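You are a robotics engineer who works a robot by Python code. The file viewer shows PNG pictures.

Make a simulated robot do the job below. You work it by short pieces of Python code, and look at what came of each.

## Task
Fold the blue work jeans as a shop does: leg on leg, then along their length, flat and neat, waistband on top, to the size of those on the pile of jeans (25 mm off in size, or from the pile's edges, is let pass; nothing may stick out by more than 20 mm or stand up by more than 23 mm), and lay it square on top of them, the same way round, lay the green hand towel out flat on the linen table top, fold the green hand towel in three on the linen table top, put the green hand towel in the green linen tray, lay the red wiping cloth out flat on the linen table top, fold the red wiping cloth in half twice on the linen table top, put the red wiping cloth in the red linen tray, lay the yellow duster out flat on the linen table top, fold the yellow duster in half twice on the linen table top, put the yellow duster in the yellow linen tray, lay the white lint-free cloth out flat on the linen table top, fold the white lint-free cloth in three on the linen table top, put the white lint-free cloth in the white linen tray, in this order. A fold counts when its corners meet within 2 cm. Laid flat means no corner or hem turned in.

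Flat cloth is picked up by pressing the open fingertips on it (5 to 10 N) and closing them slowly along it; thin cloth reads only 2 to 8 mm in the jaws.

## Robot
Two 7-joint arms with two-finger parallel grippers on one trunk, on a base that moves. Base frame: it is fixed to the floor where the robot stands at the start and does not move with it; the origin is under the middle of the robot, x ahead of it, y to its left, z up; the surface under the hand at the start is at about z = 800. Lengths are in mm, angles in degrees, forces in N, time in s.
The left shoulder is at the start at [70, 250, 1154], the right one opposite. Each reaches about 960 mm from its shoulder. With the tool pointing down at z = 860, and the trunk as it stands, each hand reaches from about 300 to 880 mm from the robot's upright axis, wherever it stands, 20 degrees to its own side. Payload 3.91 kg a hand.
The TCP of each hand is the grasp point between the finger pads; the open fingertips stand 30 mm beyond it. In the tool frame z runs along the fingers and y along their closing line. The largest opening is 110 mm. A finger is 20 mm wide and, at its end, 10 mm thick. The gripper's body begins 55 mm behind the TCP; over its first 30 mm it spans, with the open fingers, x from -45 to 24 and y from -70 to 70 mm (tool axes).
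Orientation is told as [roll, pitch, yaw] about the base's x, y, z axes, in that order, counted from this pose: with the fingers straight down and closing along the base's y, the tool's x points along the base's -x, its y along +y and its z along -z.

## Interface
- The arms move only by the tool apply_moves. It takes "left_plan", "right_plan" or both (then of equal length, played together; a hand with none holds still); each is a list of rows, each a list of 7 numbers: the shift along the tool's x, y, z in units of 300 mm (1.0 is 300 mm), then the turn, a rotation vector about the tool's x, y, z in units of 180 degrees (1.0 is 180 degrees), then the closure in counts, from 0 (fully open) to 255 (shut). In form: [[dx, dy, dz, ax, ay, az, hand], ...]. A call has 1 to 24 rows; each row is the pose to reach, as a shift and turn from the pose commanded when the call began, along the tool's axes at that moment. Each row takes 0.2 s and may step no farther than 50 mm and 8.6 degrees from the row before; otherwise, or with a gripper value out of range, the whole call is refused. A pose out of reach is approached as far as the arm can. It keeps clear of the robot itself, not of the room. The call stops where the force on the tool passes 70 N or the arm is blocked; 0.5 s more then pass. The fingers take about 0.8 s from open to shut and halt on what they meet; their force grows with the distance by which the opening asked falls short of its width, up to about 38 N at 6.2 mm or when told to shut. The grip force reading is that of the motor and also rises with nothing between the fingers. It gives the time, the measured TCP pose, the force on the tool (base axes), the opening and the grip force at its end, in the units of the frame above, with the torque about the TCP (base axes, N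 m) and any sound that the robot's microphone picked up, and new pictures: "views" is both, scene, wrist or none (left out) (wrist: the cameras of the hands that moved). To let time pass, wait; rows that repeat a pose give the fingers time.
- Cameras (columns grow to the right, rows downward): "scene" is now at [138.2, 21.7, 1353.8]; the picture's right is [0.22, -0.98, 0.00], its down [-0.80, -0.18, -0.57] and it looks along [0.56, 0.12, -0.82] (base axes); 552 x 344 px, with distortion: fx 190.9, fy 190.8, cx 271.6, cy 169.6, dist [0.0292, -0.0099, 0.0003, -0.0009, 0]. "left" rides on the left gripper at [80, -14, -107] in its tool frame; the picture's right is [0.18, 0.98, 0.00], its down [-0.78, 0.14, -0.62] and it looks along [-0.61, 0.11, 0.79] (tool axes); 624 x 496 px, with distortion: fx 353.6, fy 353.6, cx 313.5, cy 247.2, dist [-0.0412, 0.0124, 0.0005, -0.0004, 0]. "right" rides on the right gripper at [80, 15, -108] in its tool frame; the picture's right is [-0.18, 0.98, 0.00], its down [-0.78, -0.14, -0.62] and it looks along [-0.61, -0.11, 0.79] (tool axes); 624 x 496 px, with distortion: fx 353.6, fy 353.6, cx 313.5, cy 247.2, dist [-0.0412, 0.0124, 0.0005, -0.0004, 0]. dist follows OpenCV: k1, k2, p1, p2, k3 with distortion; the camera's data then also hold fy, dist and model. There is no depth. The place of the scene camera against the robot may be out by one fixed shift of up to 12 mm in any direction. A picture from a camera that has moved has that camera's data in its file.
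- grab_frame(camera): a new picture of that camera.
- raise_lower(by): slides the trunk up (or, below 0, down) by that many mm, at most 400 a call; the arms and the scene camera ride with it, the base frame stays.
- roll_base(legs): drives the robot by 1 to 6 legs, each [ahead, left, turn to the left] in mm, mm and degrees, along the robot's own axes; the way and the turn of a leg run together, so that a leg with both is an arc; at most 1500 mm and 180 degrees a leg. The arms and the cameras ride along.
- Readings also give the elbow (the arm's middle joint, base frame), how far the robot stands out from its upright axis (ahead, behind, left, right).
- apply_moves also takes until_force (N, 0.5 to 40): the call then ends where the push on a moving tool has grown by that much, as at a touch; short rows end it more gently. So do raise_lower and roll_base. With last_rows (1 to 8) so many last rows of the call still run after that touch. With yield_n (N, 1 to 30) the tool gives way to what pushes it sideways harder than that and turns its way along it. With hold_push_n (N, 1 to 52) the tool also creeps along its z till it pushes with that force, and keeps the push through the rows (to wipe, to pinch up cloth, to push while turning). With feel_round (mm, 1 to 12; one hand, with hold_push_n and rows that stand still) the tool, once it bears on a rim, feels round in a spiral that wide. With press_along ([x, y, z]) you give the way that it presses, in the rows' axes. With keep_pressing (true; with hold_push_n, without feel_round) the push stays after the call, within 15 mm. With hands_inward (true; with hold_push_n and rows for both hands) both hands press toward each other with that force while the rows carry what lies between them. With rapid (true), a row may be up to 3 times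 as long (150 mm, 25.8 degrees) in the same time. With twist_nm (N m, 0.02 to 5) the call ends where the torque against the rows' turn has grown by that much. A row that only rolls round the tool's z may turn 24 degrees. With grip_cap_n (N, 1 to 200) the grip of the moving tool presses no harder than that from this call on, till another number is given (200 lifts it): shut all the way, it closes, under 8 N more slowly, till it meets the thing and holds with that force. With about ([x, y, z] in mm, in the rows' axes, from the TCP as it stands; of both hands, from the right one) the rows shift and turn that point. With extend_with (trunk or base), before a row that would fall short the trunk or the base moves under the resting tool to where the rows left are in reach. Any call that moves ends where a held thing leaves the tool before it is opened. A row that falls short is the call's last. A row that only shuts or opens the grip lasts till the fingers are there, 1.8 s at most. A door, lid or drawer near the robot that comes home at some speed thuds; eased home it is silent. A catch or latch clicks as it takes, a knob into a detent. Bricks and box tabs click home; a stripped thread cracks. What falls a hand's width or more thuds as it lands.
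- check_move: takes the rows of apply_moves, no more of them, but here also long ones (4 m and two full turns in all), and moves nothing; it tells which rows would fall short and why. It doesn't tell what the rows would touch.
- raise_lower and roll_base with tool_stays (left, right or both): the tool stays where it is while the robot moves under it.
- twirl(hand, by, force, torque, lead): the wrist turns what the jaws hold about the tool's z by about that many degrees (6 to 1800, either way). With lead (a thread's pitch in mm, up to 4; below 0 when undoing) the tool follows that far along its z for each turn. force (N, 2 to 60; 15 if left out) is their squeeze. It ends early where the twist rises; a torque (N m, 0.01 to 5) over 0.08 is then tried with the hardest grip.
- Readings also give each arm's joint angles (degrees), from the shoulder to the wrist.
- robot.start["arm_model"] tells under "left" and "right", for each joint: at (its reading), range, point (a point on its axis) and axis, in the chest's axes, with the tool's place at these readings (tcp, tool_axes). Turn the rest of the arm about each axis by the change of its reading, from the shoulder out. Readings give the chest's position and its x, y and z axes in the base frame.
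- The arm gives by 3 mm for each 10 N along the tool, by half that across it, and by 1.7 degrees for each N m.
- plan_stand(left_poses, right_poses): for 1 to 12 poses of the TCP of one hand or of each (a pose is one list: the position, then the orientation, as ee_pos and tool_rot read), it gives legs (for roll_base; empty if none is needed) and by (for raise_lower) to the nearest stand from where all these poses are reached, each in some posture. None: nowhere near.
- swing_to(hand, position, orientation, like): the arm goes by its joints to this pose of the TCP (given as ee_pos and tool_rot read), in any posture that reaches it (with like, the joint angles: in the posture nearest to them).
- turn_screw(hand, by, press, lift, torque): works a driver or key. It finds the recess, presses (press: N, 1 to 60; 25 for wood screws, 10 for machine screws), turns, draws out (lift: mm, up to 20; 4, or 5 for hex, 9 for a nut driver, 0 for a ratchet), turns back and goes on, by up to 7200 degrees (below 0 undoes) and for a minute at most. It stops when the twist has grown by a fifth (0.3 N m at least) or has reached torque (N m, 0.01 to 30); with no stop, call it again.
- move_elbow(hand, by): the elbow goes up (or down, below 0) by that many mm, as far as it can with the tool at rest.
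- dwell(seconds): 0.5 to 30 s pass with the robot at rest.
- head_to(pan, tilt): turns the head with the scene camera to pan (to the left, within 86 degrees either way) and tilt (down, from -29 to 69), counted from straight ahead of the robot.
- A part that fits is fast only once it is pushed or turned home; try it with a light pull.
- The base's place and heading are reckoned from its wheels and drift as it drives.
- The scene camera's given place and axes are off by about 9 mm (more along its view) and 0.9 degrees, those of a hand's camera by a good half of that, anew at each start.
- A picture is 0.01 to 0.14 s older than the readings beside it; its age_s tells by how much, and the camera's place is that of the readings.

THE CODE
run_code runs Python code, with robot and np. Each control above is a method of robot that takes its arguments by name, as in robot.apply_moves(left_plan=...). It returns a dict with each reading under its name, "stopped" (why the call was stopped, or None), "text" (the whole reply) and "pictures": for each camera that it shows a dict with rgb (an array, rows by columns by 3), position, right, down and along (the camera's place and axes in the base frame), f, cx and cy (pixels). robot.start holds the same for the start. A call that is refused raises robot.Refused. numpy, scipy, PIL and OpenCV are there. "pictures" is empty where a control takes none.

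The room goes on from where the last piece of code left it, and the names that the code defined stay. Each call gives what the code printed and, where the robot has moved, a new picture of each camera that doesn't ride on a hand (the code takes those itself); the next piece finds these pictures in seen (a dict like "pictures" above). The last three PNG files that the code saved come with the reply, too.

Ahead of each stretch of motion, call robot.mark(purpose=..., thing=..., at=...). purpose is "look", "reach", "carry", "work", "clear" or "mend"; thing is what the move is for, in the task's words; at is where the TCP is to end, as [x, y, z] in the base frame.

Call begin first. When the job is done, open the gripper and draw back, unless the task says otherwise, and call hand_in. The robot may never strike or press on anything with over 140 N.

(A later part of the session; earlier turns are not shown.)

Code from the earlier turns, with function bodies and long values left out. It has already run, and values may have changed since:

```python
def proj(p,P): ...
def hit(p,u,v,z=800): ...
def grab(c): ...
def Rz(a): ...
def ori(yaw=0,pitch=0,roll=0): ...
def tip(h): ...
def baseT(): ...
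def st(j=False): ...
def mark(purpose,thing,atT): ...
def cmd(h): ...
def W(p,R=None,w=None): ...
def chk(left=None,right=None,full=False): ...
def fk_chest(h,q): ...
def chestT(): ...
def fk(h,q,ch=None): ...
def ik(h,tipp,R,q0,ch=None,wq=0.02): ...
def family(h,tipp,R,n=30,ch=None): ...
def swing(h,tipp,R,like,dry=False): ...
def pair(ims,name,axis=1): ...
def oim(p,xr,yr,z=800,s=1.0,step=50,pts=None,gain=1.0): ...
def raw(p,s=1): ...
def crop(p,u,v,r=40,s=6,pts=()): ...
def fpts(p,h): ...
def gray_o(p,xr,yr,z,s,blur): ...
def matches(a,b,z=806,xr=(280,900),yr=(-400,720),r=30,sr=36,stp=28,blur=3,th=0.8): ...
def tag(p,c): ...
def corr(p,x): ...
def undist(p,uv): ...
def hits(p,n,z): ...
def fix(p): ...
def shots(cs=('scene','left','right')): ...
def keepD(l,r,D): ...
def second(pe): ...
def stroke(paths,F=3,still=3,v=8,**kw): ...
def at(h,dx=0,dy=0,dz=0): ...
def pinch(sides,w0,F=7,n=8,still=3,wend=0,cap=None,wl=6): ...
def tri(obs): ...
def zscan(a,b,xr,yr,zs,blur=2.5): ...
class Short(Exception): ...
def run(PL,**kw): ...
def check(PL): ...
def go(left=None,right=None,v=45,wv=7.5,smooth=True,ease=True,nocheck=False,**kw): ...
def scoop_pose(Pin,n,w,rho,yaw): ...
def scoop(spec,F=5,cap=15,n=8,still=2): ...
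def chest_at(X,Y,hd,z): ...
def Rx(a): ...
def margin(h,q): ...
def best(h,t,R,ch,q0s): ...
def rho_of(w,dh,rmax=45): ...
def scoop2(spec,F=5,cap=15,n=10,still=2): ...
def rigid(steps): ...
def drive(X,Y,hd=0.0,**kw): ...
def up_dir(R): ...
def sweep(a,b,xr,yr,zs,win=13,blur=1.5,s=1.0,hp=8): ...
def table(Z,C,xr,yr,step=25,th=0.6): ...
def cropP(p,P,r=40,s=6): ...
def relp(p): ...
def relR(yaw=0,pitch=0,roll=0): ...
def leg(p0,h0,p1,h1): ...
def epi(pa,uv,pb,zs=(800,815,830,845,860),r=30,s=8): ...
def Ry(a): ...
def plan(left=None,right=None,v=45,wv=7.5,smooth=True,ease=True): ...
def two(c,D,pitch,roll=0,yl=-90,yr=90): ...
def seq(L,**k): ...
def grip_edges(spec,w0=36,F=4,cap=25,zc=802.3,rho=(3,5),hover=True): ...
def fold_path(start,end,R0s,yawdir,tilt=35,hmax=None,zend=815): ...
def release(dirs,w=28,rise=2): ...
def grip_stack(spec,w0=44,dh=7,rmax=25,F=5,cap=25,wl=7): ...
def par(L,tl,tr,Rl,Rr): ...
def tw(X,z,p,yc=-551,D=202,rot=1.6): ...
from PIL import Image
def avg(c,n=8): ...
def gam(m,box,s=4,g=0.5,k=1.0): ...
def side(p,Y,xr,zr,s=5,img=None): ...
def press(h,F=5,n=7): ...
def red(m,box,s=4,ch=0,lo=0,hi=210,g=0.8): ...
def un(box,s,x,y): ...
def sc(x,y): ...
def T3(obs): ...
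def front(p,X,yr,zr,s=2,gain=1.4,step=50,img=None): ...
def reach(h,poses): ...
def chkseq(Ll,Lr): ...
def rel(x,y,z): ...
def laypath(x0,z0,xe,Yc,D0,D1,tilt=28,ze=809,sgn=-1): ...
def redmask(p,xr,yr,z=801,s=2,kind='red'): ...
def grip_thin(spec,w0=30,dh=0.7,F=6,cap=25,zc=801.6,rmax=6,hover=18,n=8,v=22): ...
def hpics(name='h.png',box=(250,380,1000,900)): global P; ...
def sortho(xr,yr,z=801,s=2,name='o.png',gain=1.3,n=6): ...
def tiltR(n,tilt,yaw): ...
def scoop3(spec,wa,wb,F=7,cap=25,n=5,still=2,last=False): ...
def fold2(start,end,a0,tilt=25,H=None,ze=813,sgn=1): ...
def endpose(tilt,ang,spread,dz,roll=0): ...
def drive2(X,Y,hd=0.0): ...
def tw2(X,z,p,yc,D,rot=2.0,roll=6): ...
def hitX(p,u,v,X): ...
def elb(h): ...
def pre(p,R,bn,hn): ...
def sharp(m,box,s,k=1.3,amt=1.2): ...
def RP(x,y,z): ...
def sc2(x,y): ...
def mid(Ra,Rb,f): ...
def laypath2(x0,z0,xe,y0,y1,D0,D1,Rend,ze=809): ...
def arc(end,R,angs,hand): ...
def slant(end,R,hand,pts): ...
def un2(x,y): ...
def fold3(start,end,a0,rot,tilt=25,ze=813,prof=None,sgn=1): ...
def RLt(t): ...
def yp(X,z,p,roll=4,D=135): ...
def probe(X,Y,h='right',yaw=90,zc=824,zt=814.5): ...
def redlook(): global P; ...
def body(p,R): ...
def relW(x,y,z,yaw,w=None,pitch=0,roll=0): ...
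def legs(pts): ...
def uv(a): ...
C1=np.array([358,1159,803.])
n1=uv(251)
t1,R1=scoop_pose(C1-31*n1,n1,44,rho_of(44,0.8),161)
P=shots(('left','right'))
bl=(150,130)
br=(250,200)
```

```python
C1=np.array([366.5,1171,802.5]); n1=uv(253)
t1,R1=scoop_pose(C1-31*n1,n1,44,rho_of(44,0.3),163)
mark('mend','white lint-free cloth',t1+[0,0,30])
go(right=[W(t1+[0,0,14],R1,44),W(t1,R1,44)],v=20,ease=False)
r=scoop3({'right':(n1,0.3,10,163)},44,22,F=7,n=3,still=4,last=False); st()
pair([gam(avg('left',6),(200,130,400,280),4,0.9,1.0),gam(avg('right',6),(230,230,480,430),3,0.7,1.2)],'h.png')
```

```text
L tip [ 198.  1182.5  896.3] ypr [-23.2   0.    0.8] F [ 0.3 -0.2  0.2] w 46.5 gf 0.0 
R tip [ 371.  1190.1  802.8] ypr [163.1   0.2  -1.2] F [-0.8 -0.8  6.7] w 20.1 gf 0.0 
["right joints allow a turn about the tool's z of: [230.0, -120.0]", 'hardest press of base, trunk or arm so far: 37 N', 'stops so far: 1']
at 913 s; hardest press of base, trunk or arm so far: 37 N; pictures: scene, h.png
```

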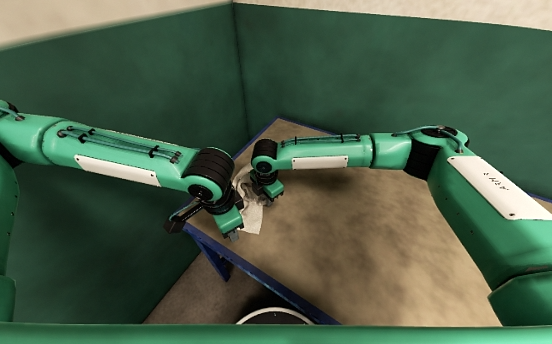

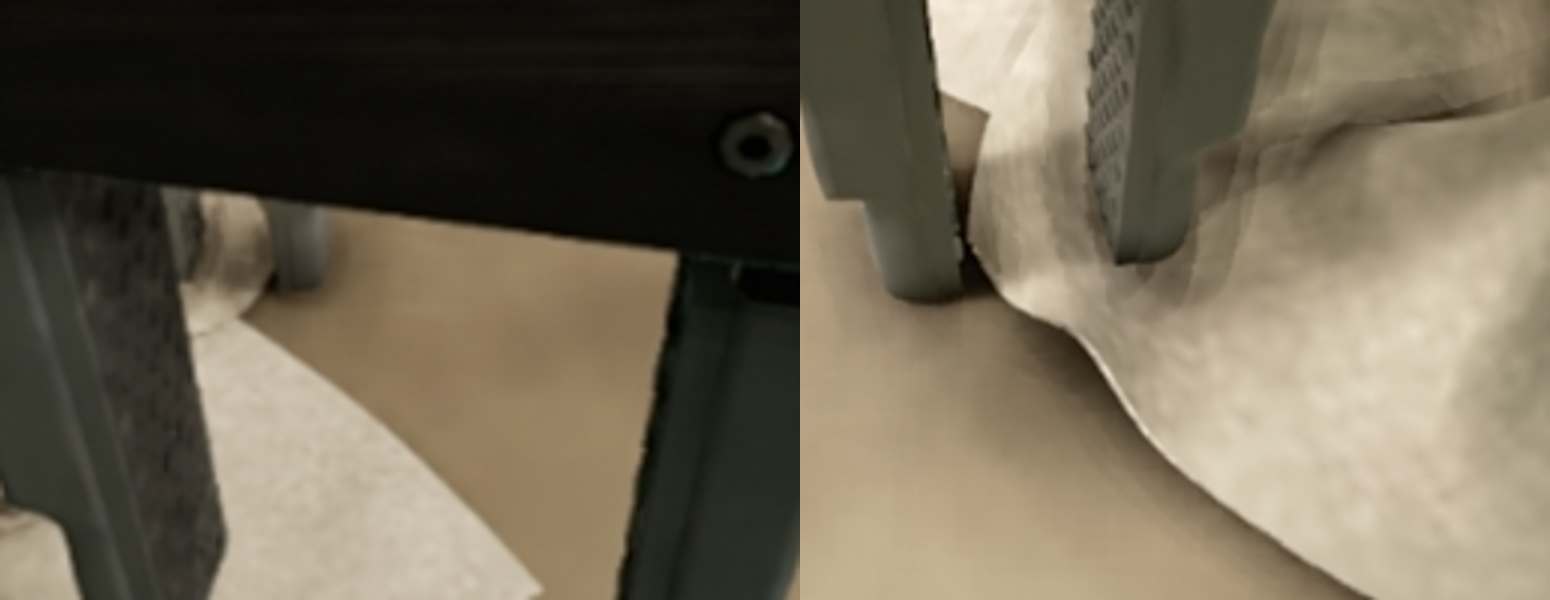

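```python
r=scoop3({'right':(n1,0.3,10,163)},21,0,F=6,n=3,still=0,last=True); st()
pair([gam(avg('left',6),(200,130,400,280),4,0.9,1.0),gam(avg('right',6),(230,230,480,430),3,0.7,1.2)],'h.png')
```

```text
L tip [ 197.9 1182.5  896.2] ypr [-23.2   0.    0.7] F [ 0.3  0.3 -0.3] w 46.5 gf 0.1 
R tip [ 373.6 1198.5  801.2] ypr [163.   -0.2  -1.2] F [-0.2 -0.4  5.4] w 0.3 gf 0.4 
["right joints allow a turn about the tool's z of: [240.0, -120.0]", 'hardest press of base, trunk or arm so far: 37 N', 'stops so far: 1']
at 915 s; hardest press of base, trunk or arm so far: 37 N; pictures: scene, h.png
```

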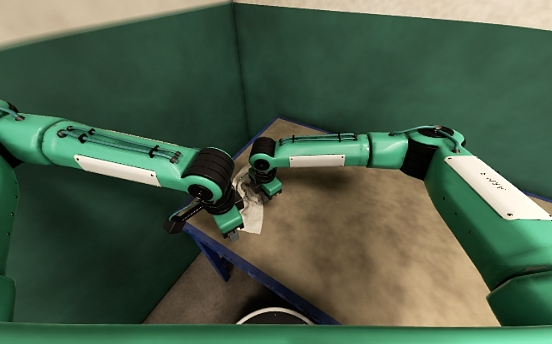

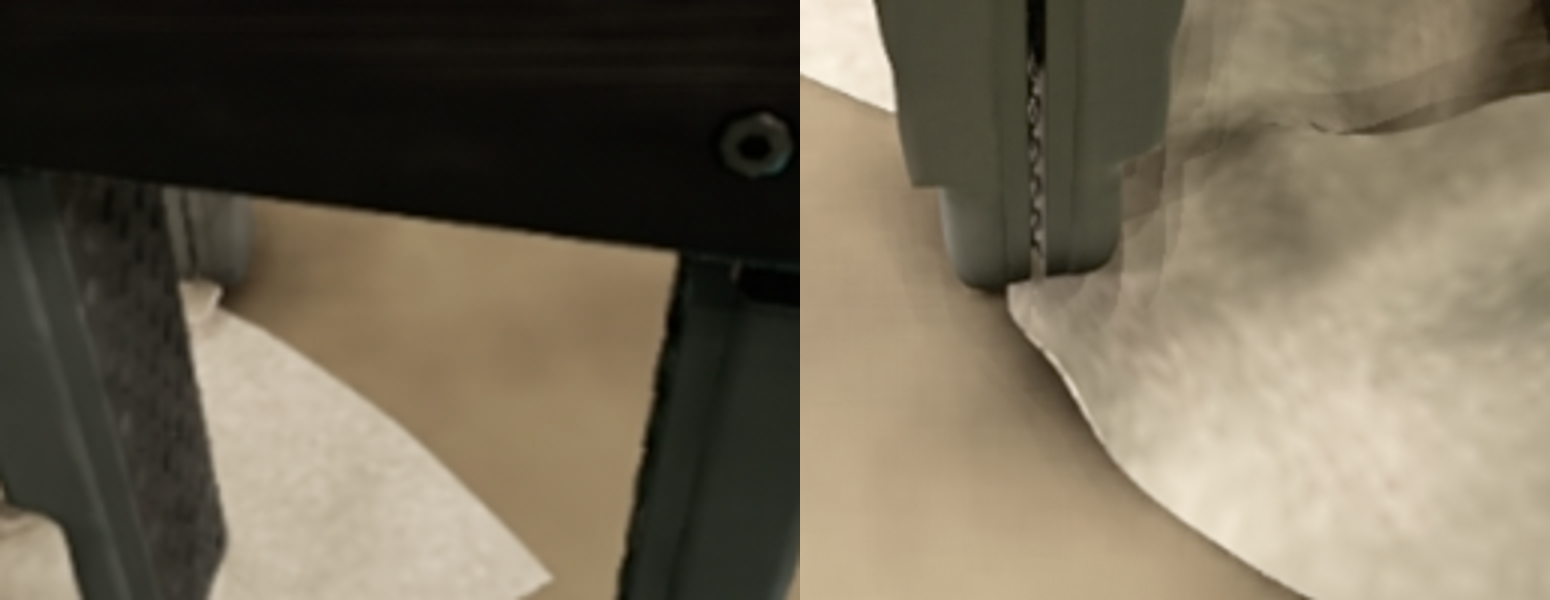

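```python
mark('work','white lint-free cloth',at('right',10,-14,62))
p_,R_=cmd('right')
go(right=[W(at('right',0,0,1),None,0),W(at('right',2,-3,12),None,0),W(at('right',10,-14,32),None,0)],v=12,grip_cap_n=25); st()
pair([gam(avg('left',6),(150,130,450,380),3,0.9,1.0),gam(avg('right',6),(250,200,500,450),3,0.7,1.2)],'h.png')
```

```text
L tip [ 197.9 1182.5  896.4] ypr [-23.2   0.    0.7] F [-0.3  0.6  0.6] w 46.5 gf 0.0 
R tip [ 383.7 1185.2  831.1] ypr [ 1.63e+02  1.00e-01 -1.20e+00] F [ 1.3  0.  -0.6] w 0.1 gf 0.0 
["right joints allow a turn about the tool's z of: [230.0, -120.0]", 'hardest press of base, trunk or arm so far: 37 N', 'stops so far: 1']
at 916 s; hardest press of base, trunk or arm so far: 37 N; pictures: scene, h.png
```

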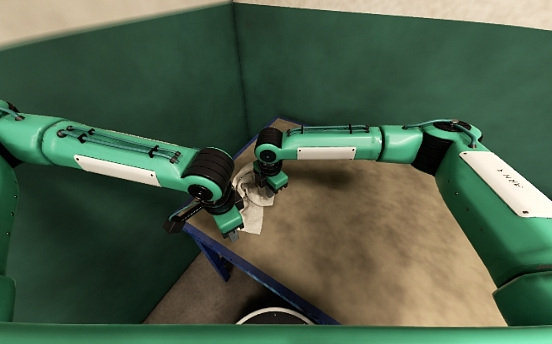

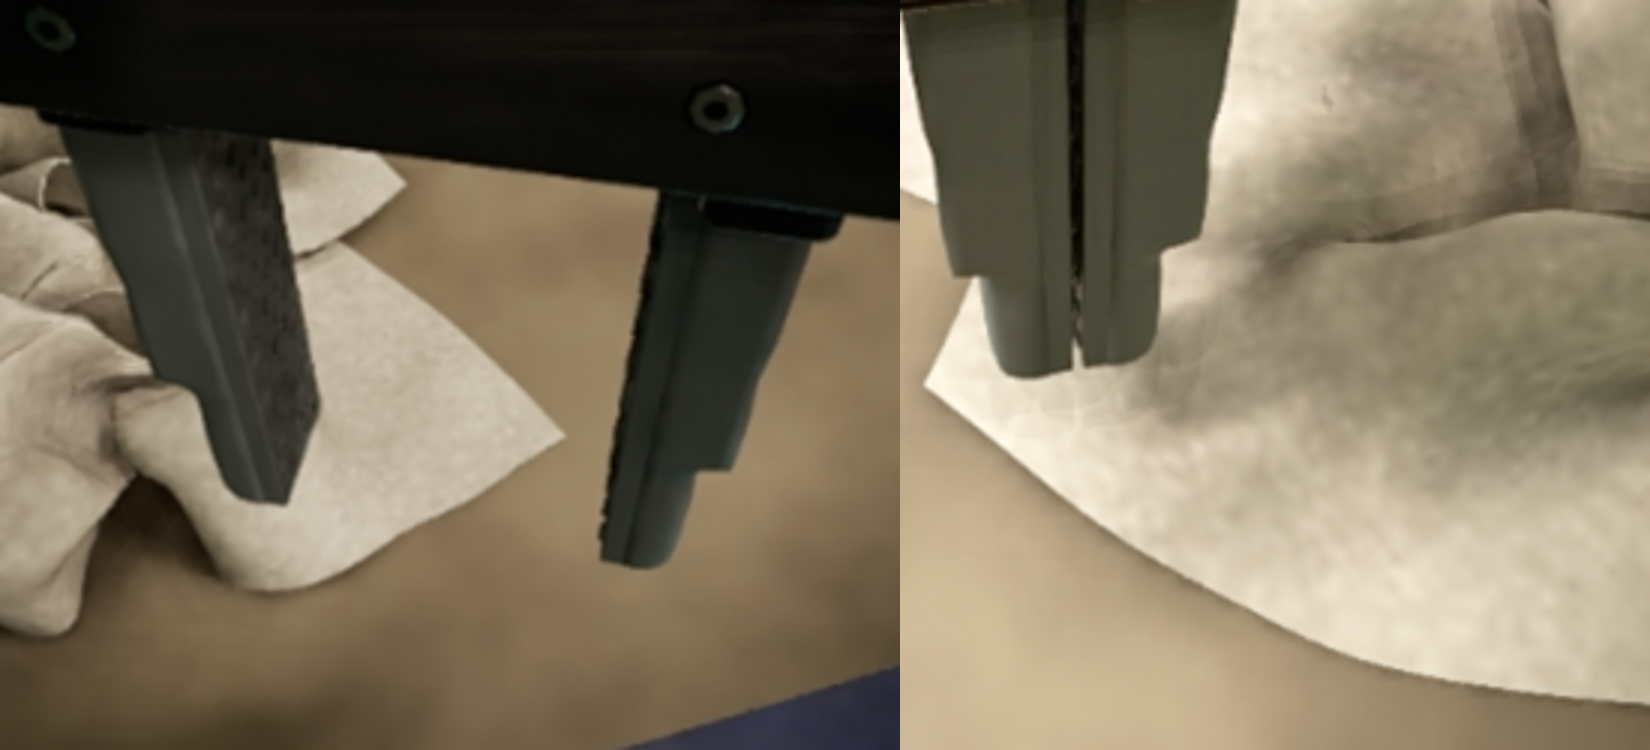

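```python
P=shots(('left','right'))
bl=(150,130); br=(250,200)
print(np.round(hit(P['left'],*un(bl,3,407,184),801.5),1),np.round(hit(P['right'],*un(br,3,24,385),801.5),1),T3([(P['left'],*un(bl,3,407,184)),(P['right'],*un(br,3,24,385))]))
print('C2',np.round(hit(P['left'],*un(bl,3,565,436),801),1))
pair([oim(P['left'],(310,420),(1130,1250),801.5,6,20),oim(P['right'],(310,420),(1130,1250),801.5,6,20)],'o.png')
```

```text
[ 366.1 1165.4  801.5] [ 372.2 1165.2  801.5] (array([ 370.3, 1165.3,  797.7]), [array([0.3, 0. ]), array([ 0.6, -0.2])])
C2 [ 260.5 1140.9  801. ]
at 916 s; hardest press of base, trunk or arm so far: 37 N; pictures: o.png
```

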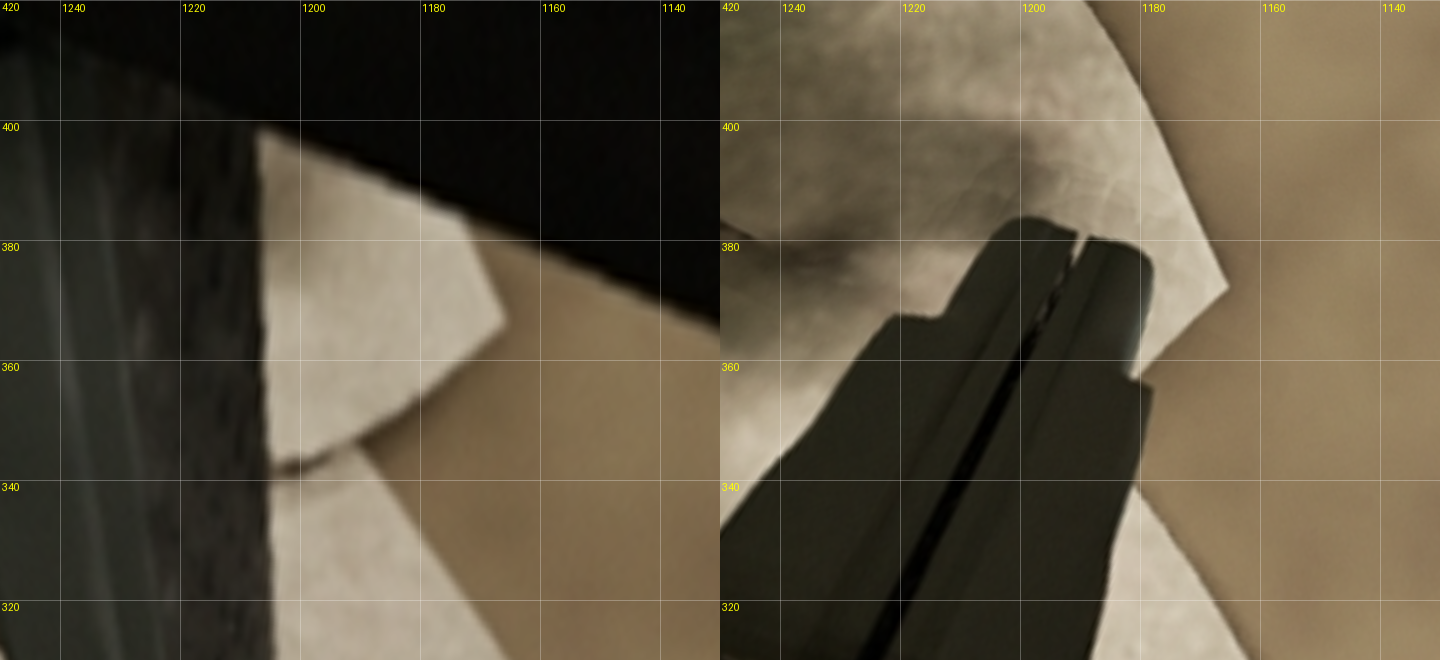

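```python
C1=np.array([371,1165,802.5]); n1=uv(257)
t1,R1=scoop_pose(C1-30*n1,n1,43,rho_of(43,0.3),167)
mark('mend','white lint-free cloth',t1+[0,0,30])
go(right=[W(t1+[0,0,14],R1,43),W(t1,R1,43)],v=20,ease=False,grip_cap_n=200)
r=scoop3({'right':(n1,0.3,10,167)},43,0,F=7,cap=200,n=6,still=4,last=True); st()
pair([gam(avg('left',6),(200,130,400,280),4,0.9,1.0),gam(avg('right',6),(230,230,480,430),3,0.7,1.2)],'h.png')
```

```text
L tip [ 197.9 1182.4  896.4] ypr [-23.2   0.    0.8] F [-0.7  0.  -0.4] w 46.5 gf 0.1 
R tip [ 377.7 1192.9  801.1] ypr [166.9  -0.2  -2.3] F [-0.1 -0.6  6.8] w 1.8 gf 38.1 
["right joints allow a turn about the tool's z of: [240.0, -120.0]", 'hardest press of base, trunk or arm so far: 37 N', 'stops so far: 1']
at 919 s; hardest press of base, trunk or arm so far: 37 N; pictures: scene, h.png
```

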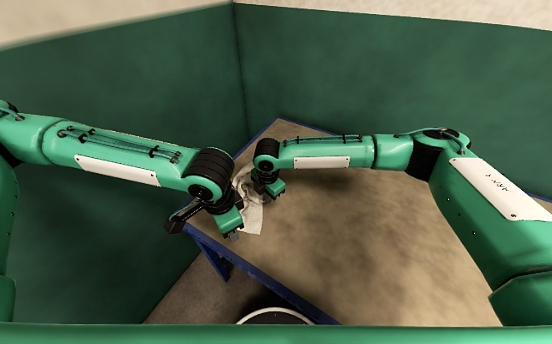

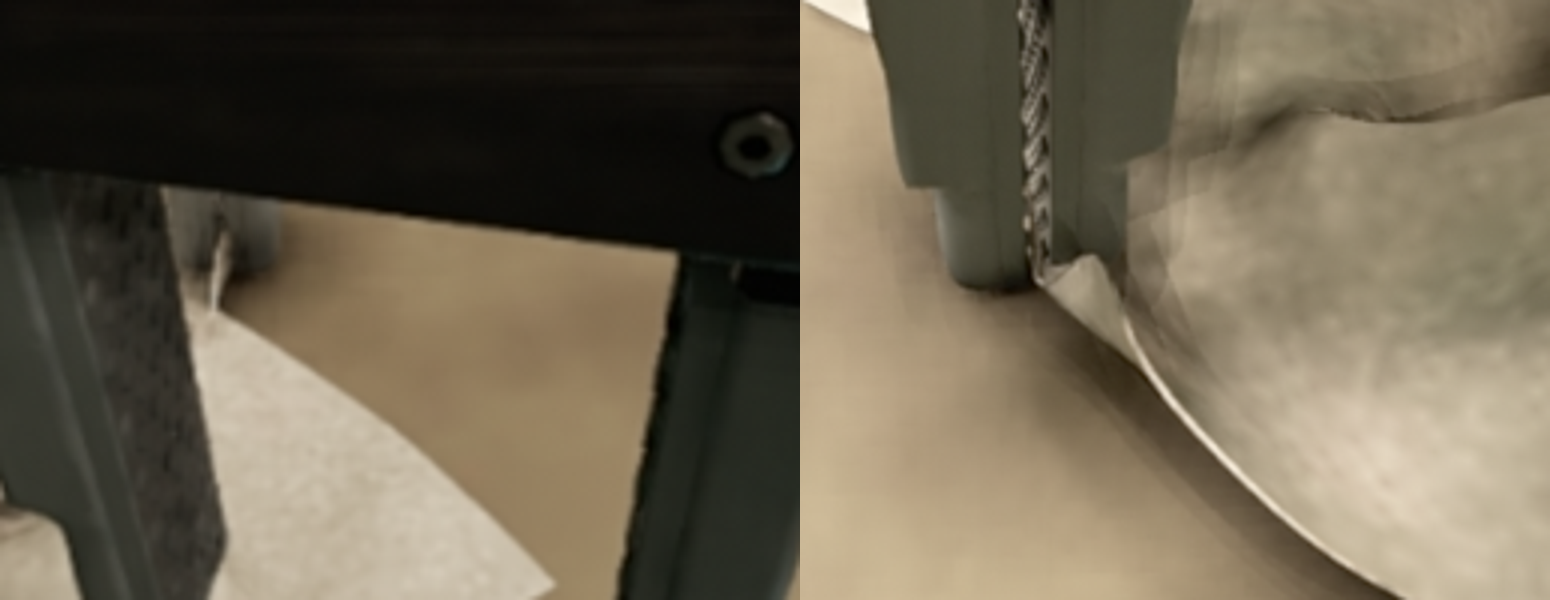

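```python
C2=np.array([258,1146,802.]); n2=uv(247)
t2,R2=scoop_pose(C2-30*n2,n2,43,rho_of(43,0.3),-23)
mark('reach','white lint-free cloth',t2+[0,0,30])
go(left=[W(at('left',5,-3,-5),R2,44),W(t2+[-20,8,65],R2,43),W(t2+[0,0,38],R2,43)],
   right=[W(at('right',4,-4,18)),W(at('right',35,-22,48)),W(at('right',62,-38,62))],v=25); st()
P=shots(); pair([gam(avg('left',6),(60,130,560,450),2,0.9,1.0),gam(avg('right',6),(150,130,624,496),2,0.8,1.1)],'h.png')
oim(P['left'],(200,420),(1090,1330),801.3,4,20).save('o.png')
```

```text
L tip [ 261.3 1151.9  839. ] ypr [-22.6   0.1   0.6] F [ 0.3 -0.4  0.7] w 43.5 gf 0.1 
R tip [ 439.3 1154.8  861.7] ypr [166.8  -0.2  -2.3] F [-0.  -0.6  0.2] w 1.8 gf 37.9 
["left joints allow a turn about the tool's z of: [210.0, -130.0]", "right joints allow a turn about the tool's z of: [230.0, -110.0]", 'hardest press of base, trunk or arm so far: 37 N', 'stops so far: 1']
at 922 s; hardest press of base, trunk or arm so far: 37 N; pictures: scene, h.png, o.png
```

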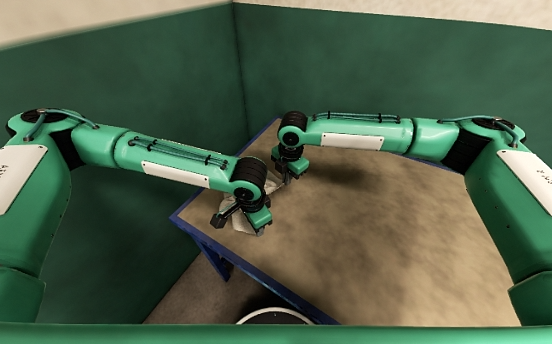

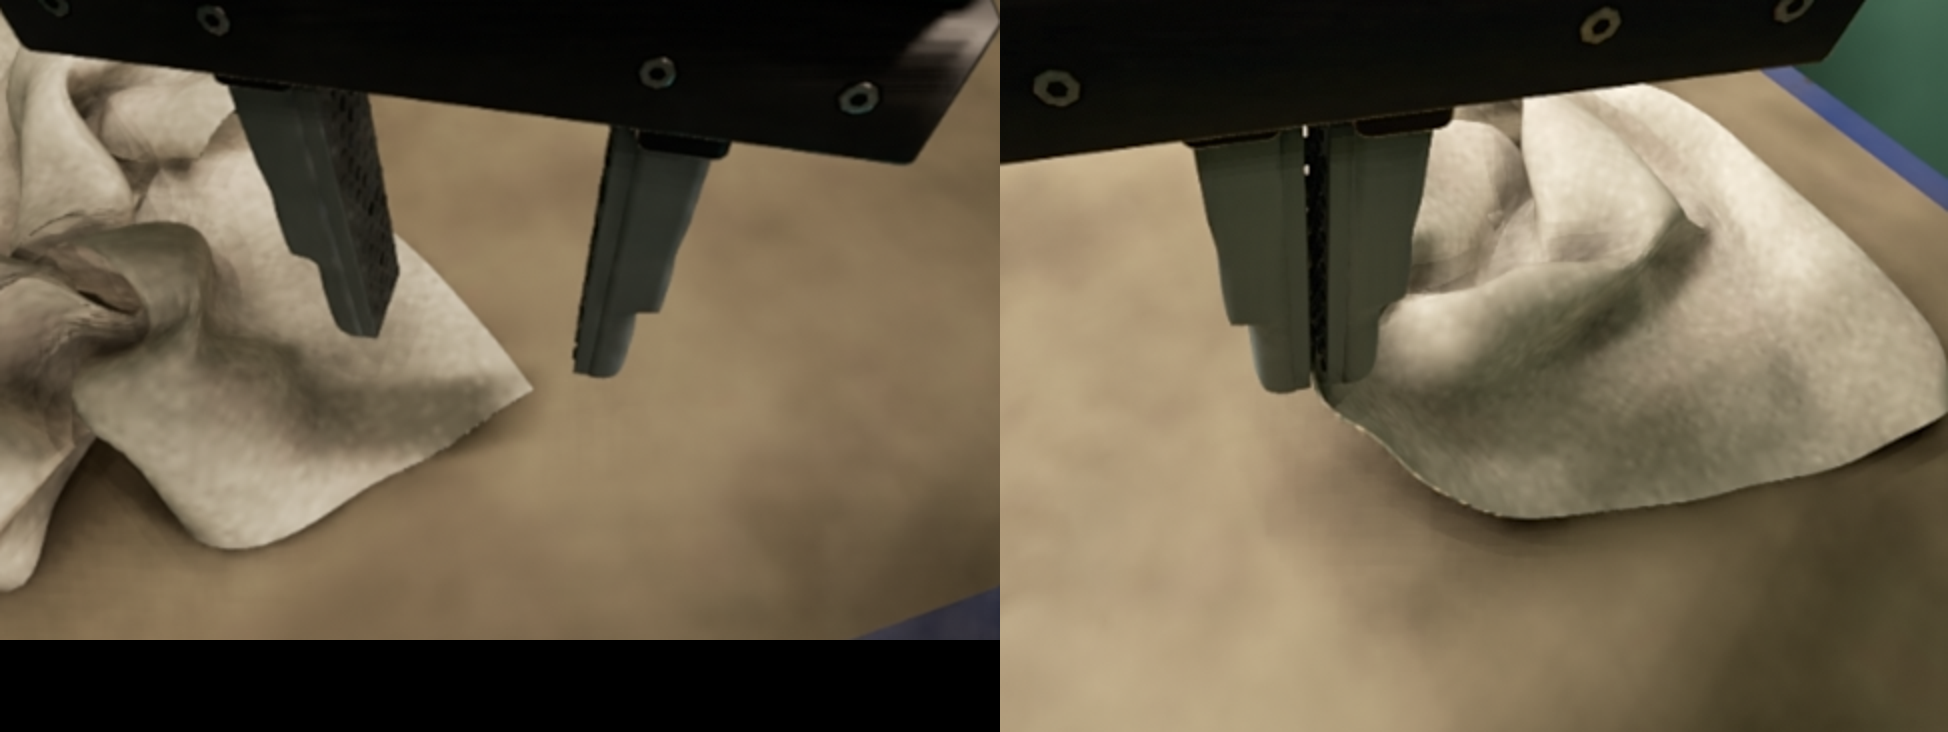

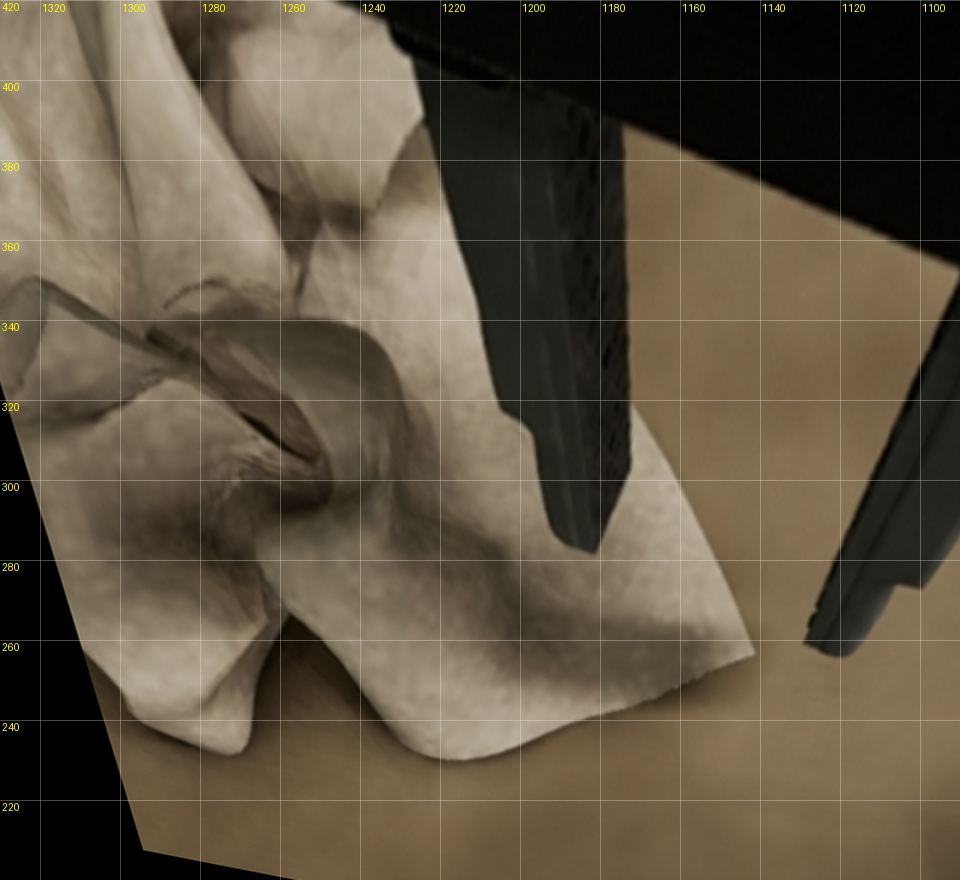

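```python
C2=np.array([256.5,1141.5,802.3]); n2=uv(248)
t2,R2=scoop_pose(C2-30*n2,n2,43,rho_of(43,0.3),-22)
mark('reach','white lint-free cloth',t2+[0,0,30])
go(left=[W(t2+[0,0,14],R2,43),W(t2,R2,43)],v=20,ease=False,grip_cap_n=200)
r=scoop3({'left':(n2,0.3,10,-22)},43,0,F=7,cap=200,n=6,still=4,last=True); st()
pair([gam(avg('left',6),(130,200,400,430),3,0.8,1.1)],'h.png')
q=sortho((150,620),(1020,1480),803,2,'o.png',gain=1.0)
```

```text
L tip [ 267.7 1170.4  801.5] ypr [-21.9   0.2   1.6] F [-0.3 -1.5  7.3] w 1.7 gf 37.9 
R tip [ 439.4 1155.2  861.7] ypr [166.8  -0.2  -2.3] F [ 0.1 -0.1 -0.4] w 1.8 gf 37.3 
["left joints allow a turn about the tool's z of: [220.0, -150.0]", 'hardest press of base, trunk or arm so far: 37 N', 'stops so far: 1']
at 925 s; hardest press of base, trunk or arm so far: 37 N; pictures: scene, h.png, o.png
```

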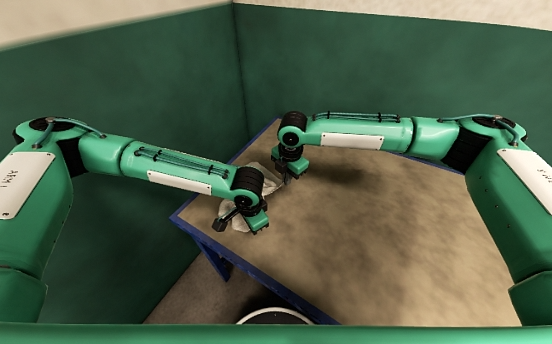

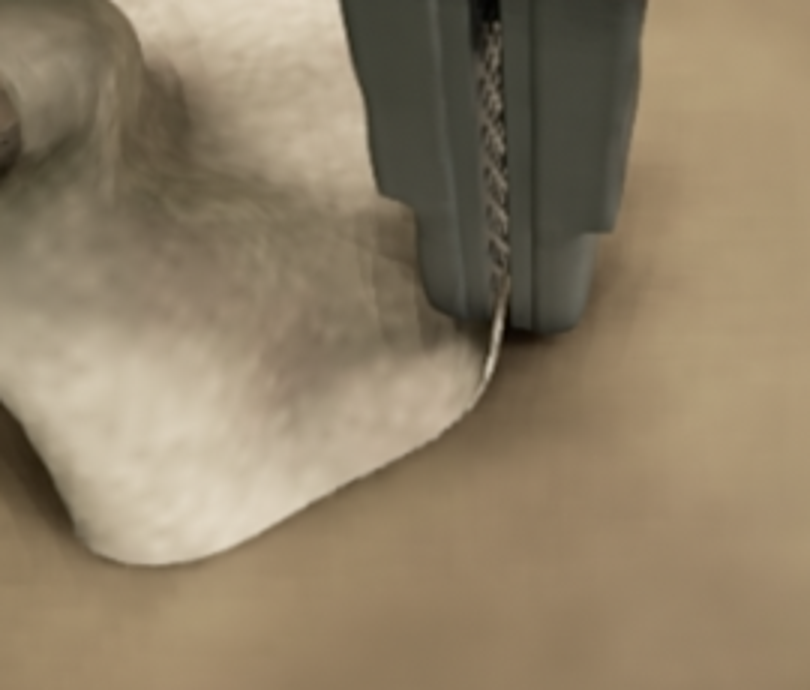

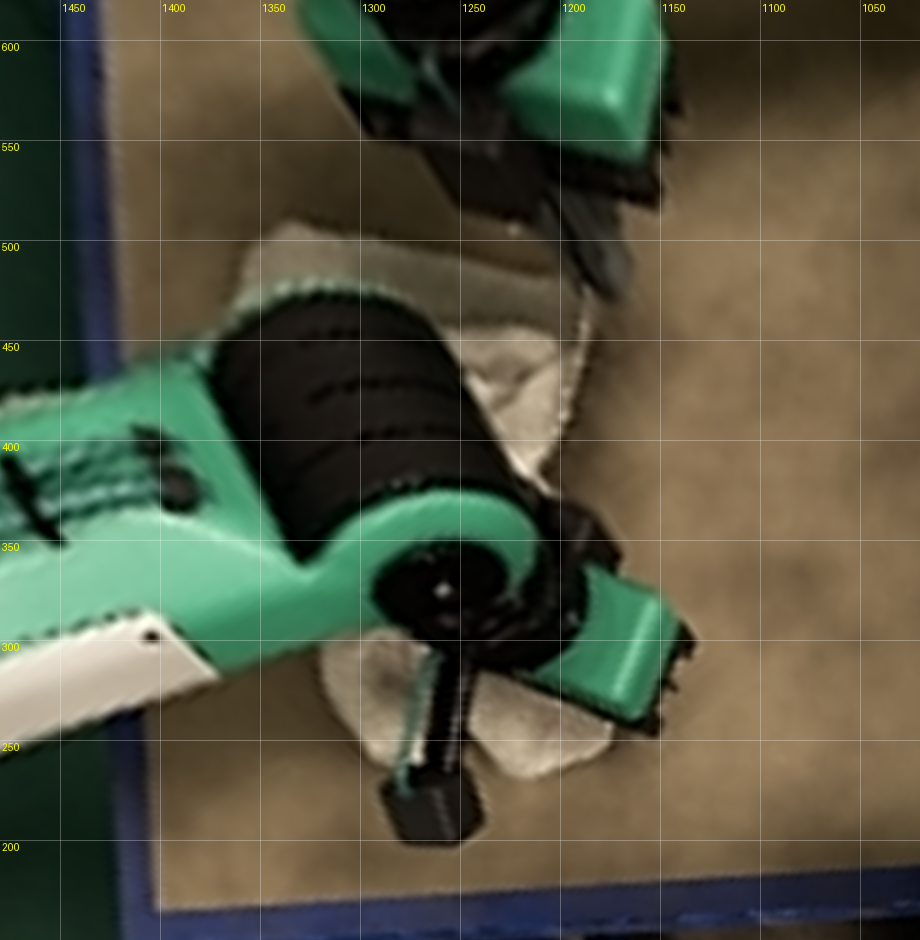

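```python
def relR(x,y,z,R,w=None):
    b_,h0,c_,h_=baseT()
    return W(np.r_[b_,0]+Rz(h_)@np.array([x,y,z],float),Rz(h_)@R,w)
def torel(p):
    b_,h0,c_,h_=baseT(); return Rz(-h_)@(np.array(p,float)-np.r_[b_,0])
print(torel(tip('left')),torel(tip('right')))
Lw=[W(at('left',2,-2,40)),relR(470,85,960,Rx(-12)@ori(-68)),relR(560,100,1090,Rx(-26)@ori(-83)),relR(620,102,1185,Rx(-34)@ori(-90))]
Rw=[W(at('right',2,-4,20)),relR(585,-65,975,Rx(12)@ori(118)),relR(615,-92,1095,Rx(26)@ori(100)),relR(620,-102,1185,Rx(34)@ori(90))]
chk(Lw,Rw)
mark('work','white lint-free cloth',Lw[-1][0]+[0,0,25])
go(Lw,Rw,v=35); st(True)
P=shots(); raw(P['scene'],3).crop((450,0,1250,800)).save('s.png')
pair([raw(P['left']).rotate(180),raw(P['right']).rotate(180)],'h.png')
```

```text
[418.43178367  72.33476093 801.51187925] [553.01926864 -35.42805659 861.72435077]
11 rows; every row is in reach
L tip [ 417.8 1305.1 1187.1] ypr [-56.4 -33.7   0.2] F [-0.3 -0.1  0.8] w 1.7 gf 38.5 [102  38 -75  88 118 -85 -34]
R tip [ 531.9 1136.4 1184.8] ypr [ 1.239e+02 -3.370e+01 -1.000e-01] F [-0.4 -0.8  0.1] w 1.8 gf 37.8 [ 98  37 -69  88 115 -88 -33]
["left joints allow a turn about the tool's z of: [140.0, -230.0]", "right joints allow a turn about the tool's z of: [230.0, -140.0]", 'hardest press of base, trunk or arm so far: 37 N', 'stops so far: 1']
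at 930 s; hardest press of base, trunk or arm so far: 37 N; pictures: scene, s.png, h.png
```

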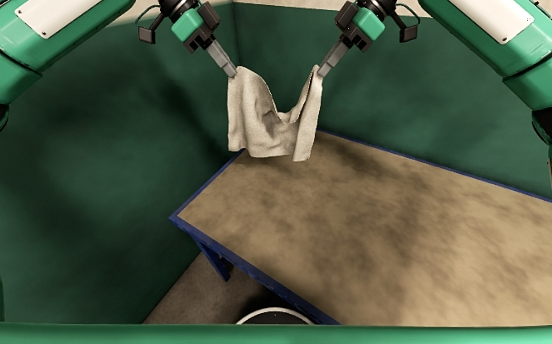

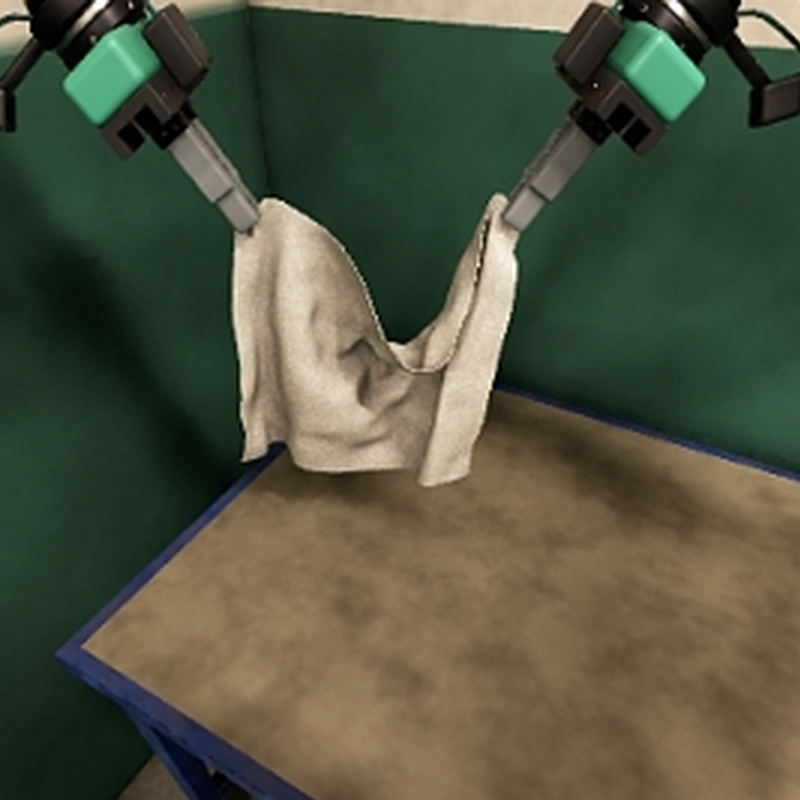

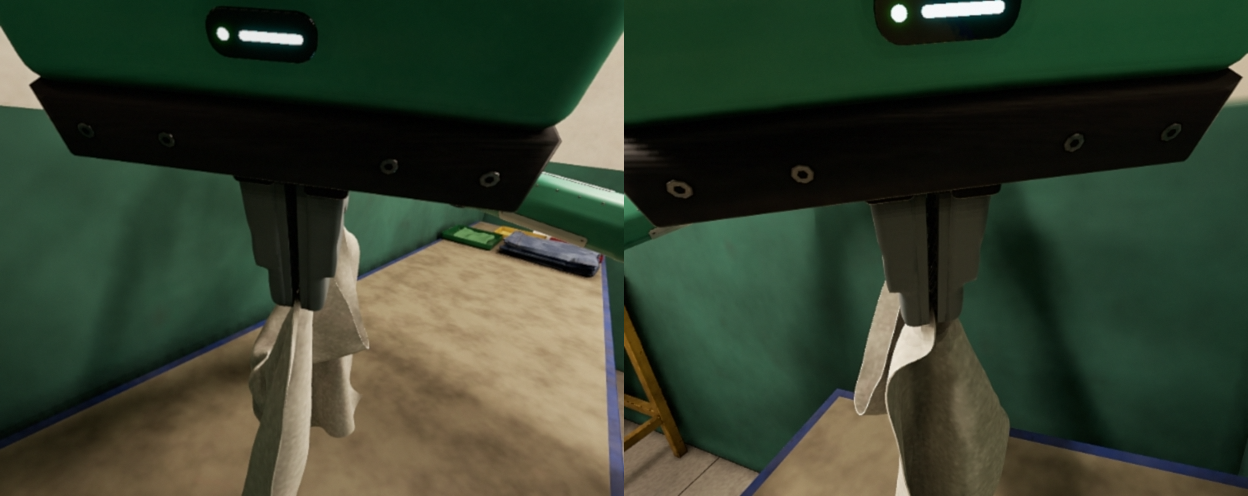

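```python
import cv2
from PIL import ImageDraw
def planeim(p,xrel,yr,zr,s=2,step=50,gain=1.0):
    b_,h0,c_,h_=baseT()
    ys=np.arange(yr[1],yr[0],-1/s); zs=np.arange(zr[1],zr[0],-1/s)
    Y,Z=np.meshgrid(ys,zs); Q=np.stack([np.full_like(Y,xrel),Y,Z],-1)@Rz(h_).T+np.r_[b_,0]
    u,v=proj(p,Q); a=cv2.remap(p['rgb'],u.astype(np.float32),v.astype(np.float32),cv2.INTER_CUBIC)
    im=Image.fromarray(np.clip(a*gain,0,255).astype(np.uint8)); dr=ImageDraw.Draw(im,'RGBA')
    for y in range(int(np.ceil(yr[0]/step))*step,yr[1],step):
        x=(yr[1]-y)*s; dr.line([(x,0),(x,im.height)],fill=(255,255,255,60)); dr.text((x+2,2),str(y),fill=(255,255,0,255))
    for z in range(int(np.ceil(zr[0]/step))*step,zr[1],step):
        y=(zr[1]-z)*s; dr.line([(0,y),(im.width,y)],fill=(255,255,255,60)); dr.text((2,y+2),str(z),fill=(255,255,0,255))
    return im
def hang(xrel=620,yr=(-260,260),zr=(780,1260),name='o.png'):
    q=dict(shots(('scene',))['scene']); q['rgb']=avg('scene',6).astype(np.uint8); planeim(q,xrel,yr,zr).save(name)
hang()
```

```text
at 931 s; hardest press of base, trunk or arm so far: 37 N; pictures: o.png
```

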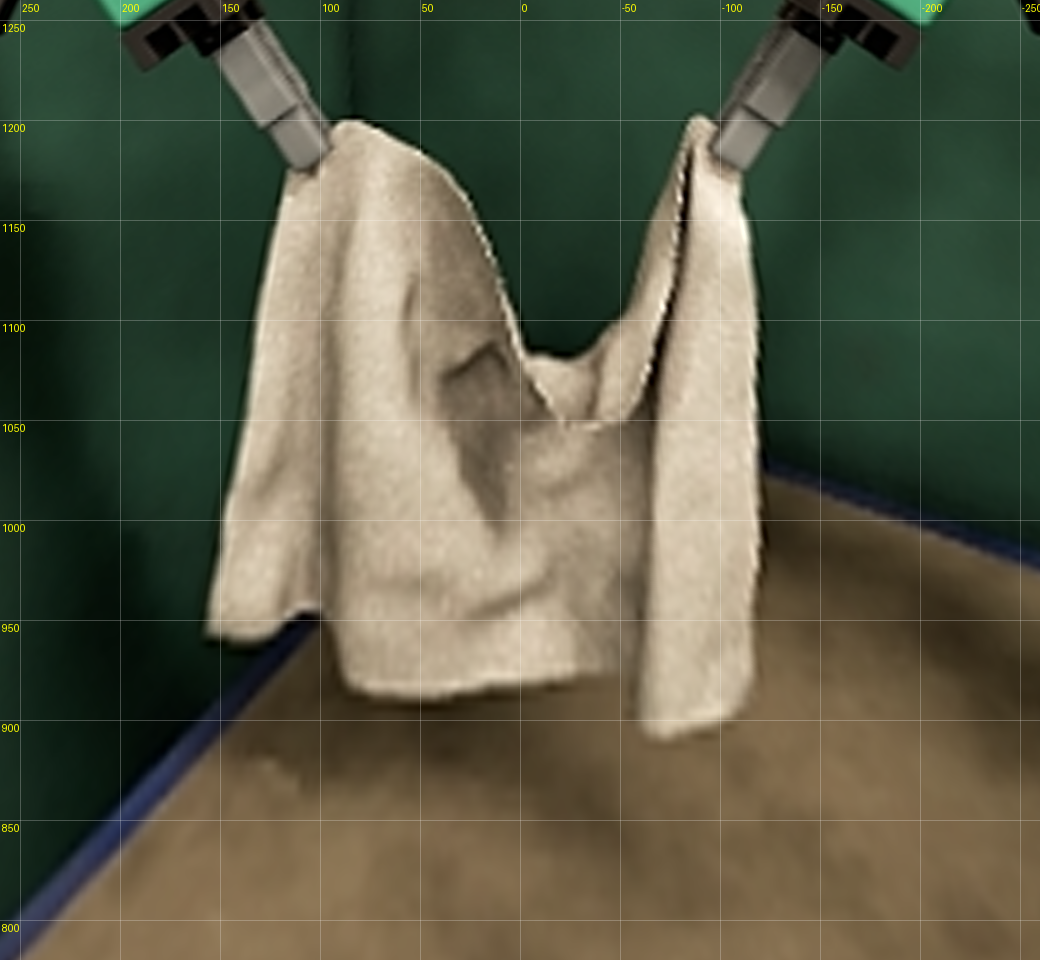

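```python
mark('carry','white lint-free cloth',[600,970,1210])
legs([(-25,780,3.3)]); print(baseT())
Lw=[relR(660,155,1160,Rx(-38)@ori(-90))]; Rw=[relR(660,-155,1160,Rx(38)@ori(90))]
mark('work','white lint-free cloth',Lw[-1][0]+[0,18,24])
go(Lw,Rw,v=25); st(); hang(660)
```

```text
(array([-19.57438169, 783.42876101]), 2.8000000000000007, array([ -16.64030637,  781.22848783, 1156.7       ]), np.float64(2.9042289783046806))
L tip [ 632.5  973.3 1160.7] ypr [-86.6 -37.8  -0.2] F [-0.3 -0.  -0.4] w 1.7 gf 38.0 
R tip [ 648.   662.4 1160. ] ypr [ 93.  -37.8  -0.1] F [-1.  -0.  -0.3] w 1.8 gf 37.8 
["left joints allow a turn about the tool's z of: [130.0, -240.0]", "right joints allow a turn about the tool's z of: [240.0, -130.0]", 'hardest press of base, trunk or arm so far: 37 N', 'stops so far: 1']
at 939 s; hardest press of base, trunk or arm so far: 37 N; pictures: scene, o.png
```

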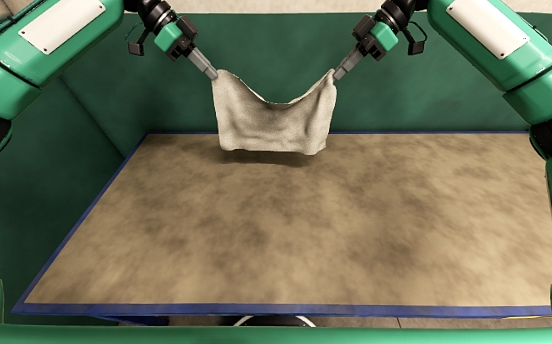

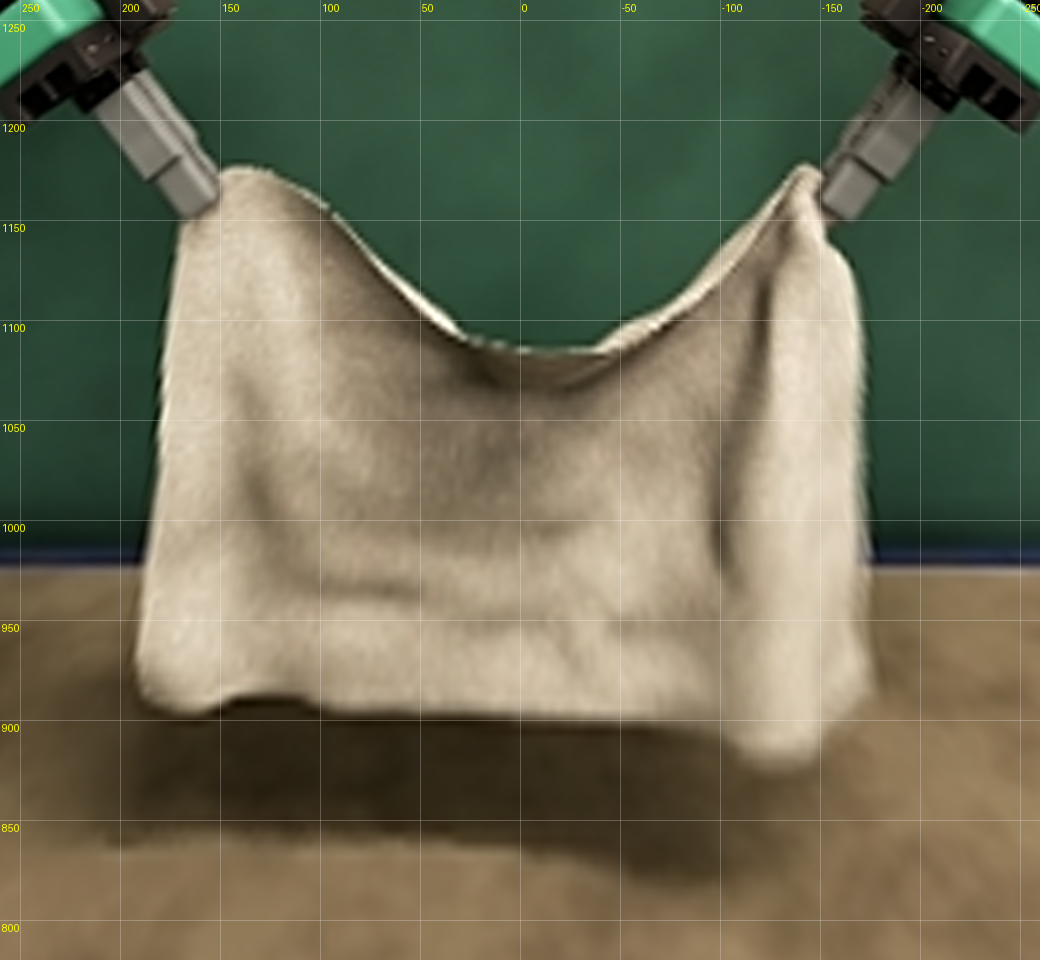

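```python
Lw=[relR(722,182,1078,Rx(-38)@ori(-90))]; Rw=[relR(722,-182,1078,Rx(38)@ori(90))]
mark('work','white lint-free cloth',Lw[-1][0]+[0,18,24])
go(Lw,Rw,v=22); st(); hang(722,zr=(740,1200))
pair([raw(grab('left')).rotate(180),raw(grab('right')).rotate(180)],'h.png')
```

```text
L tip [ 692.2 1001.  1076.8] ypr [-87.3 -38.1   0.4] F [-0.6 -0.1  0.6] w 1.7 gf 38.4 
R tip [ 709.8  638.6 1078.6] ypr [ 92.5 -38.4   0.1] F [-0.7 -0.5 -0.2] w 1.8 gf 38.1 
["left joints allow a turn about the tool's z of: [110.0, -250.0]", "right joints allow a turn about the tool's z of: [240.0, -110.0]", 'hardest press of base, trunk or arm so far: 37 N', 'stops so far: 1']
at 942 s; hardest press of base, trunk or arm so far: 37 N; pictures: scene, o.png, h.png
```

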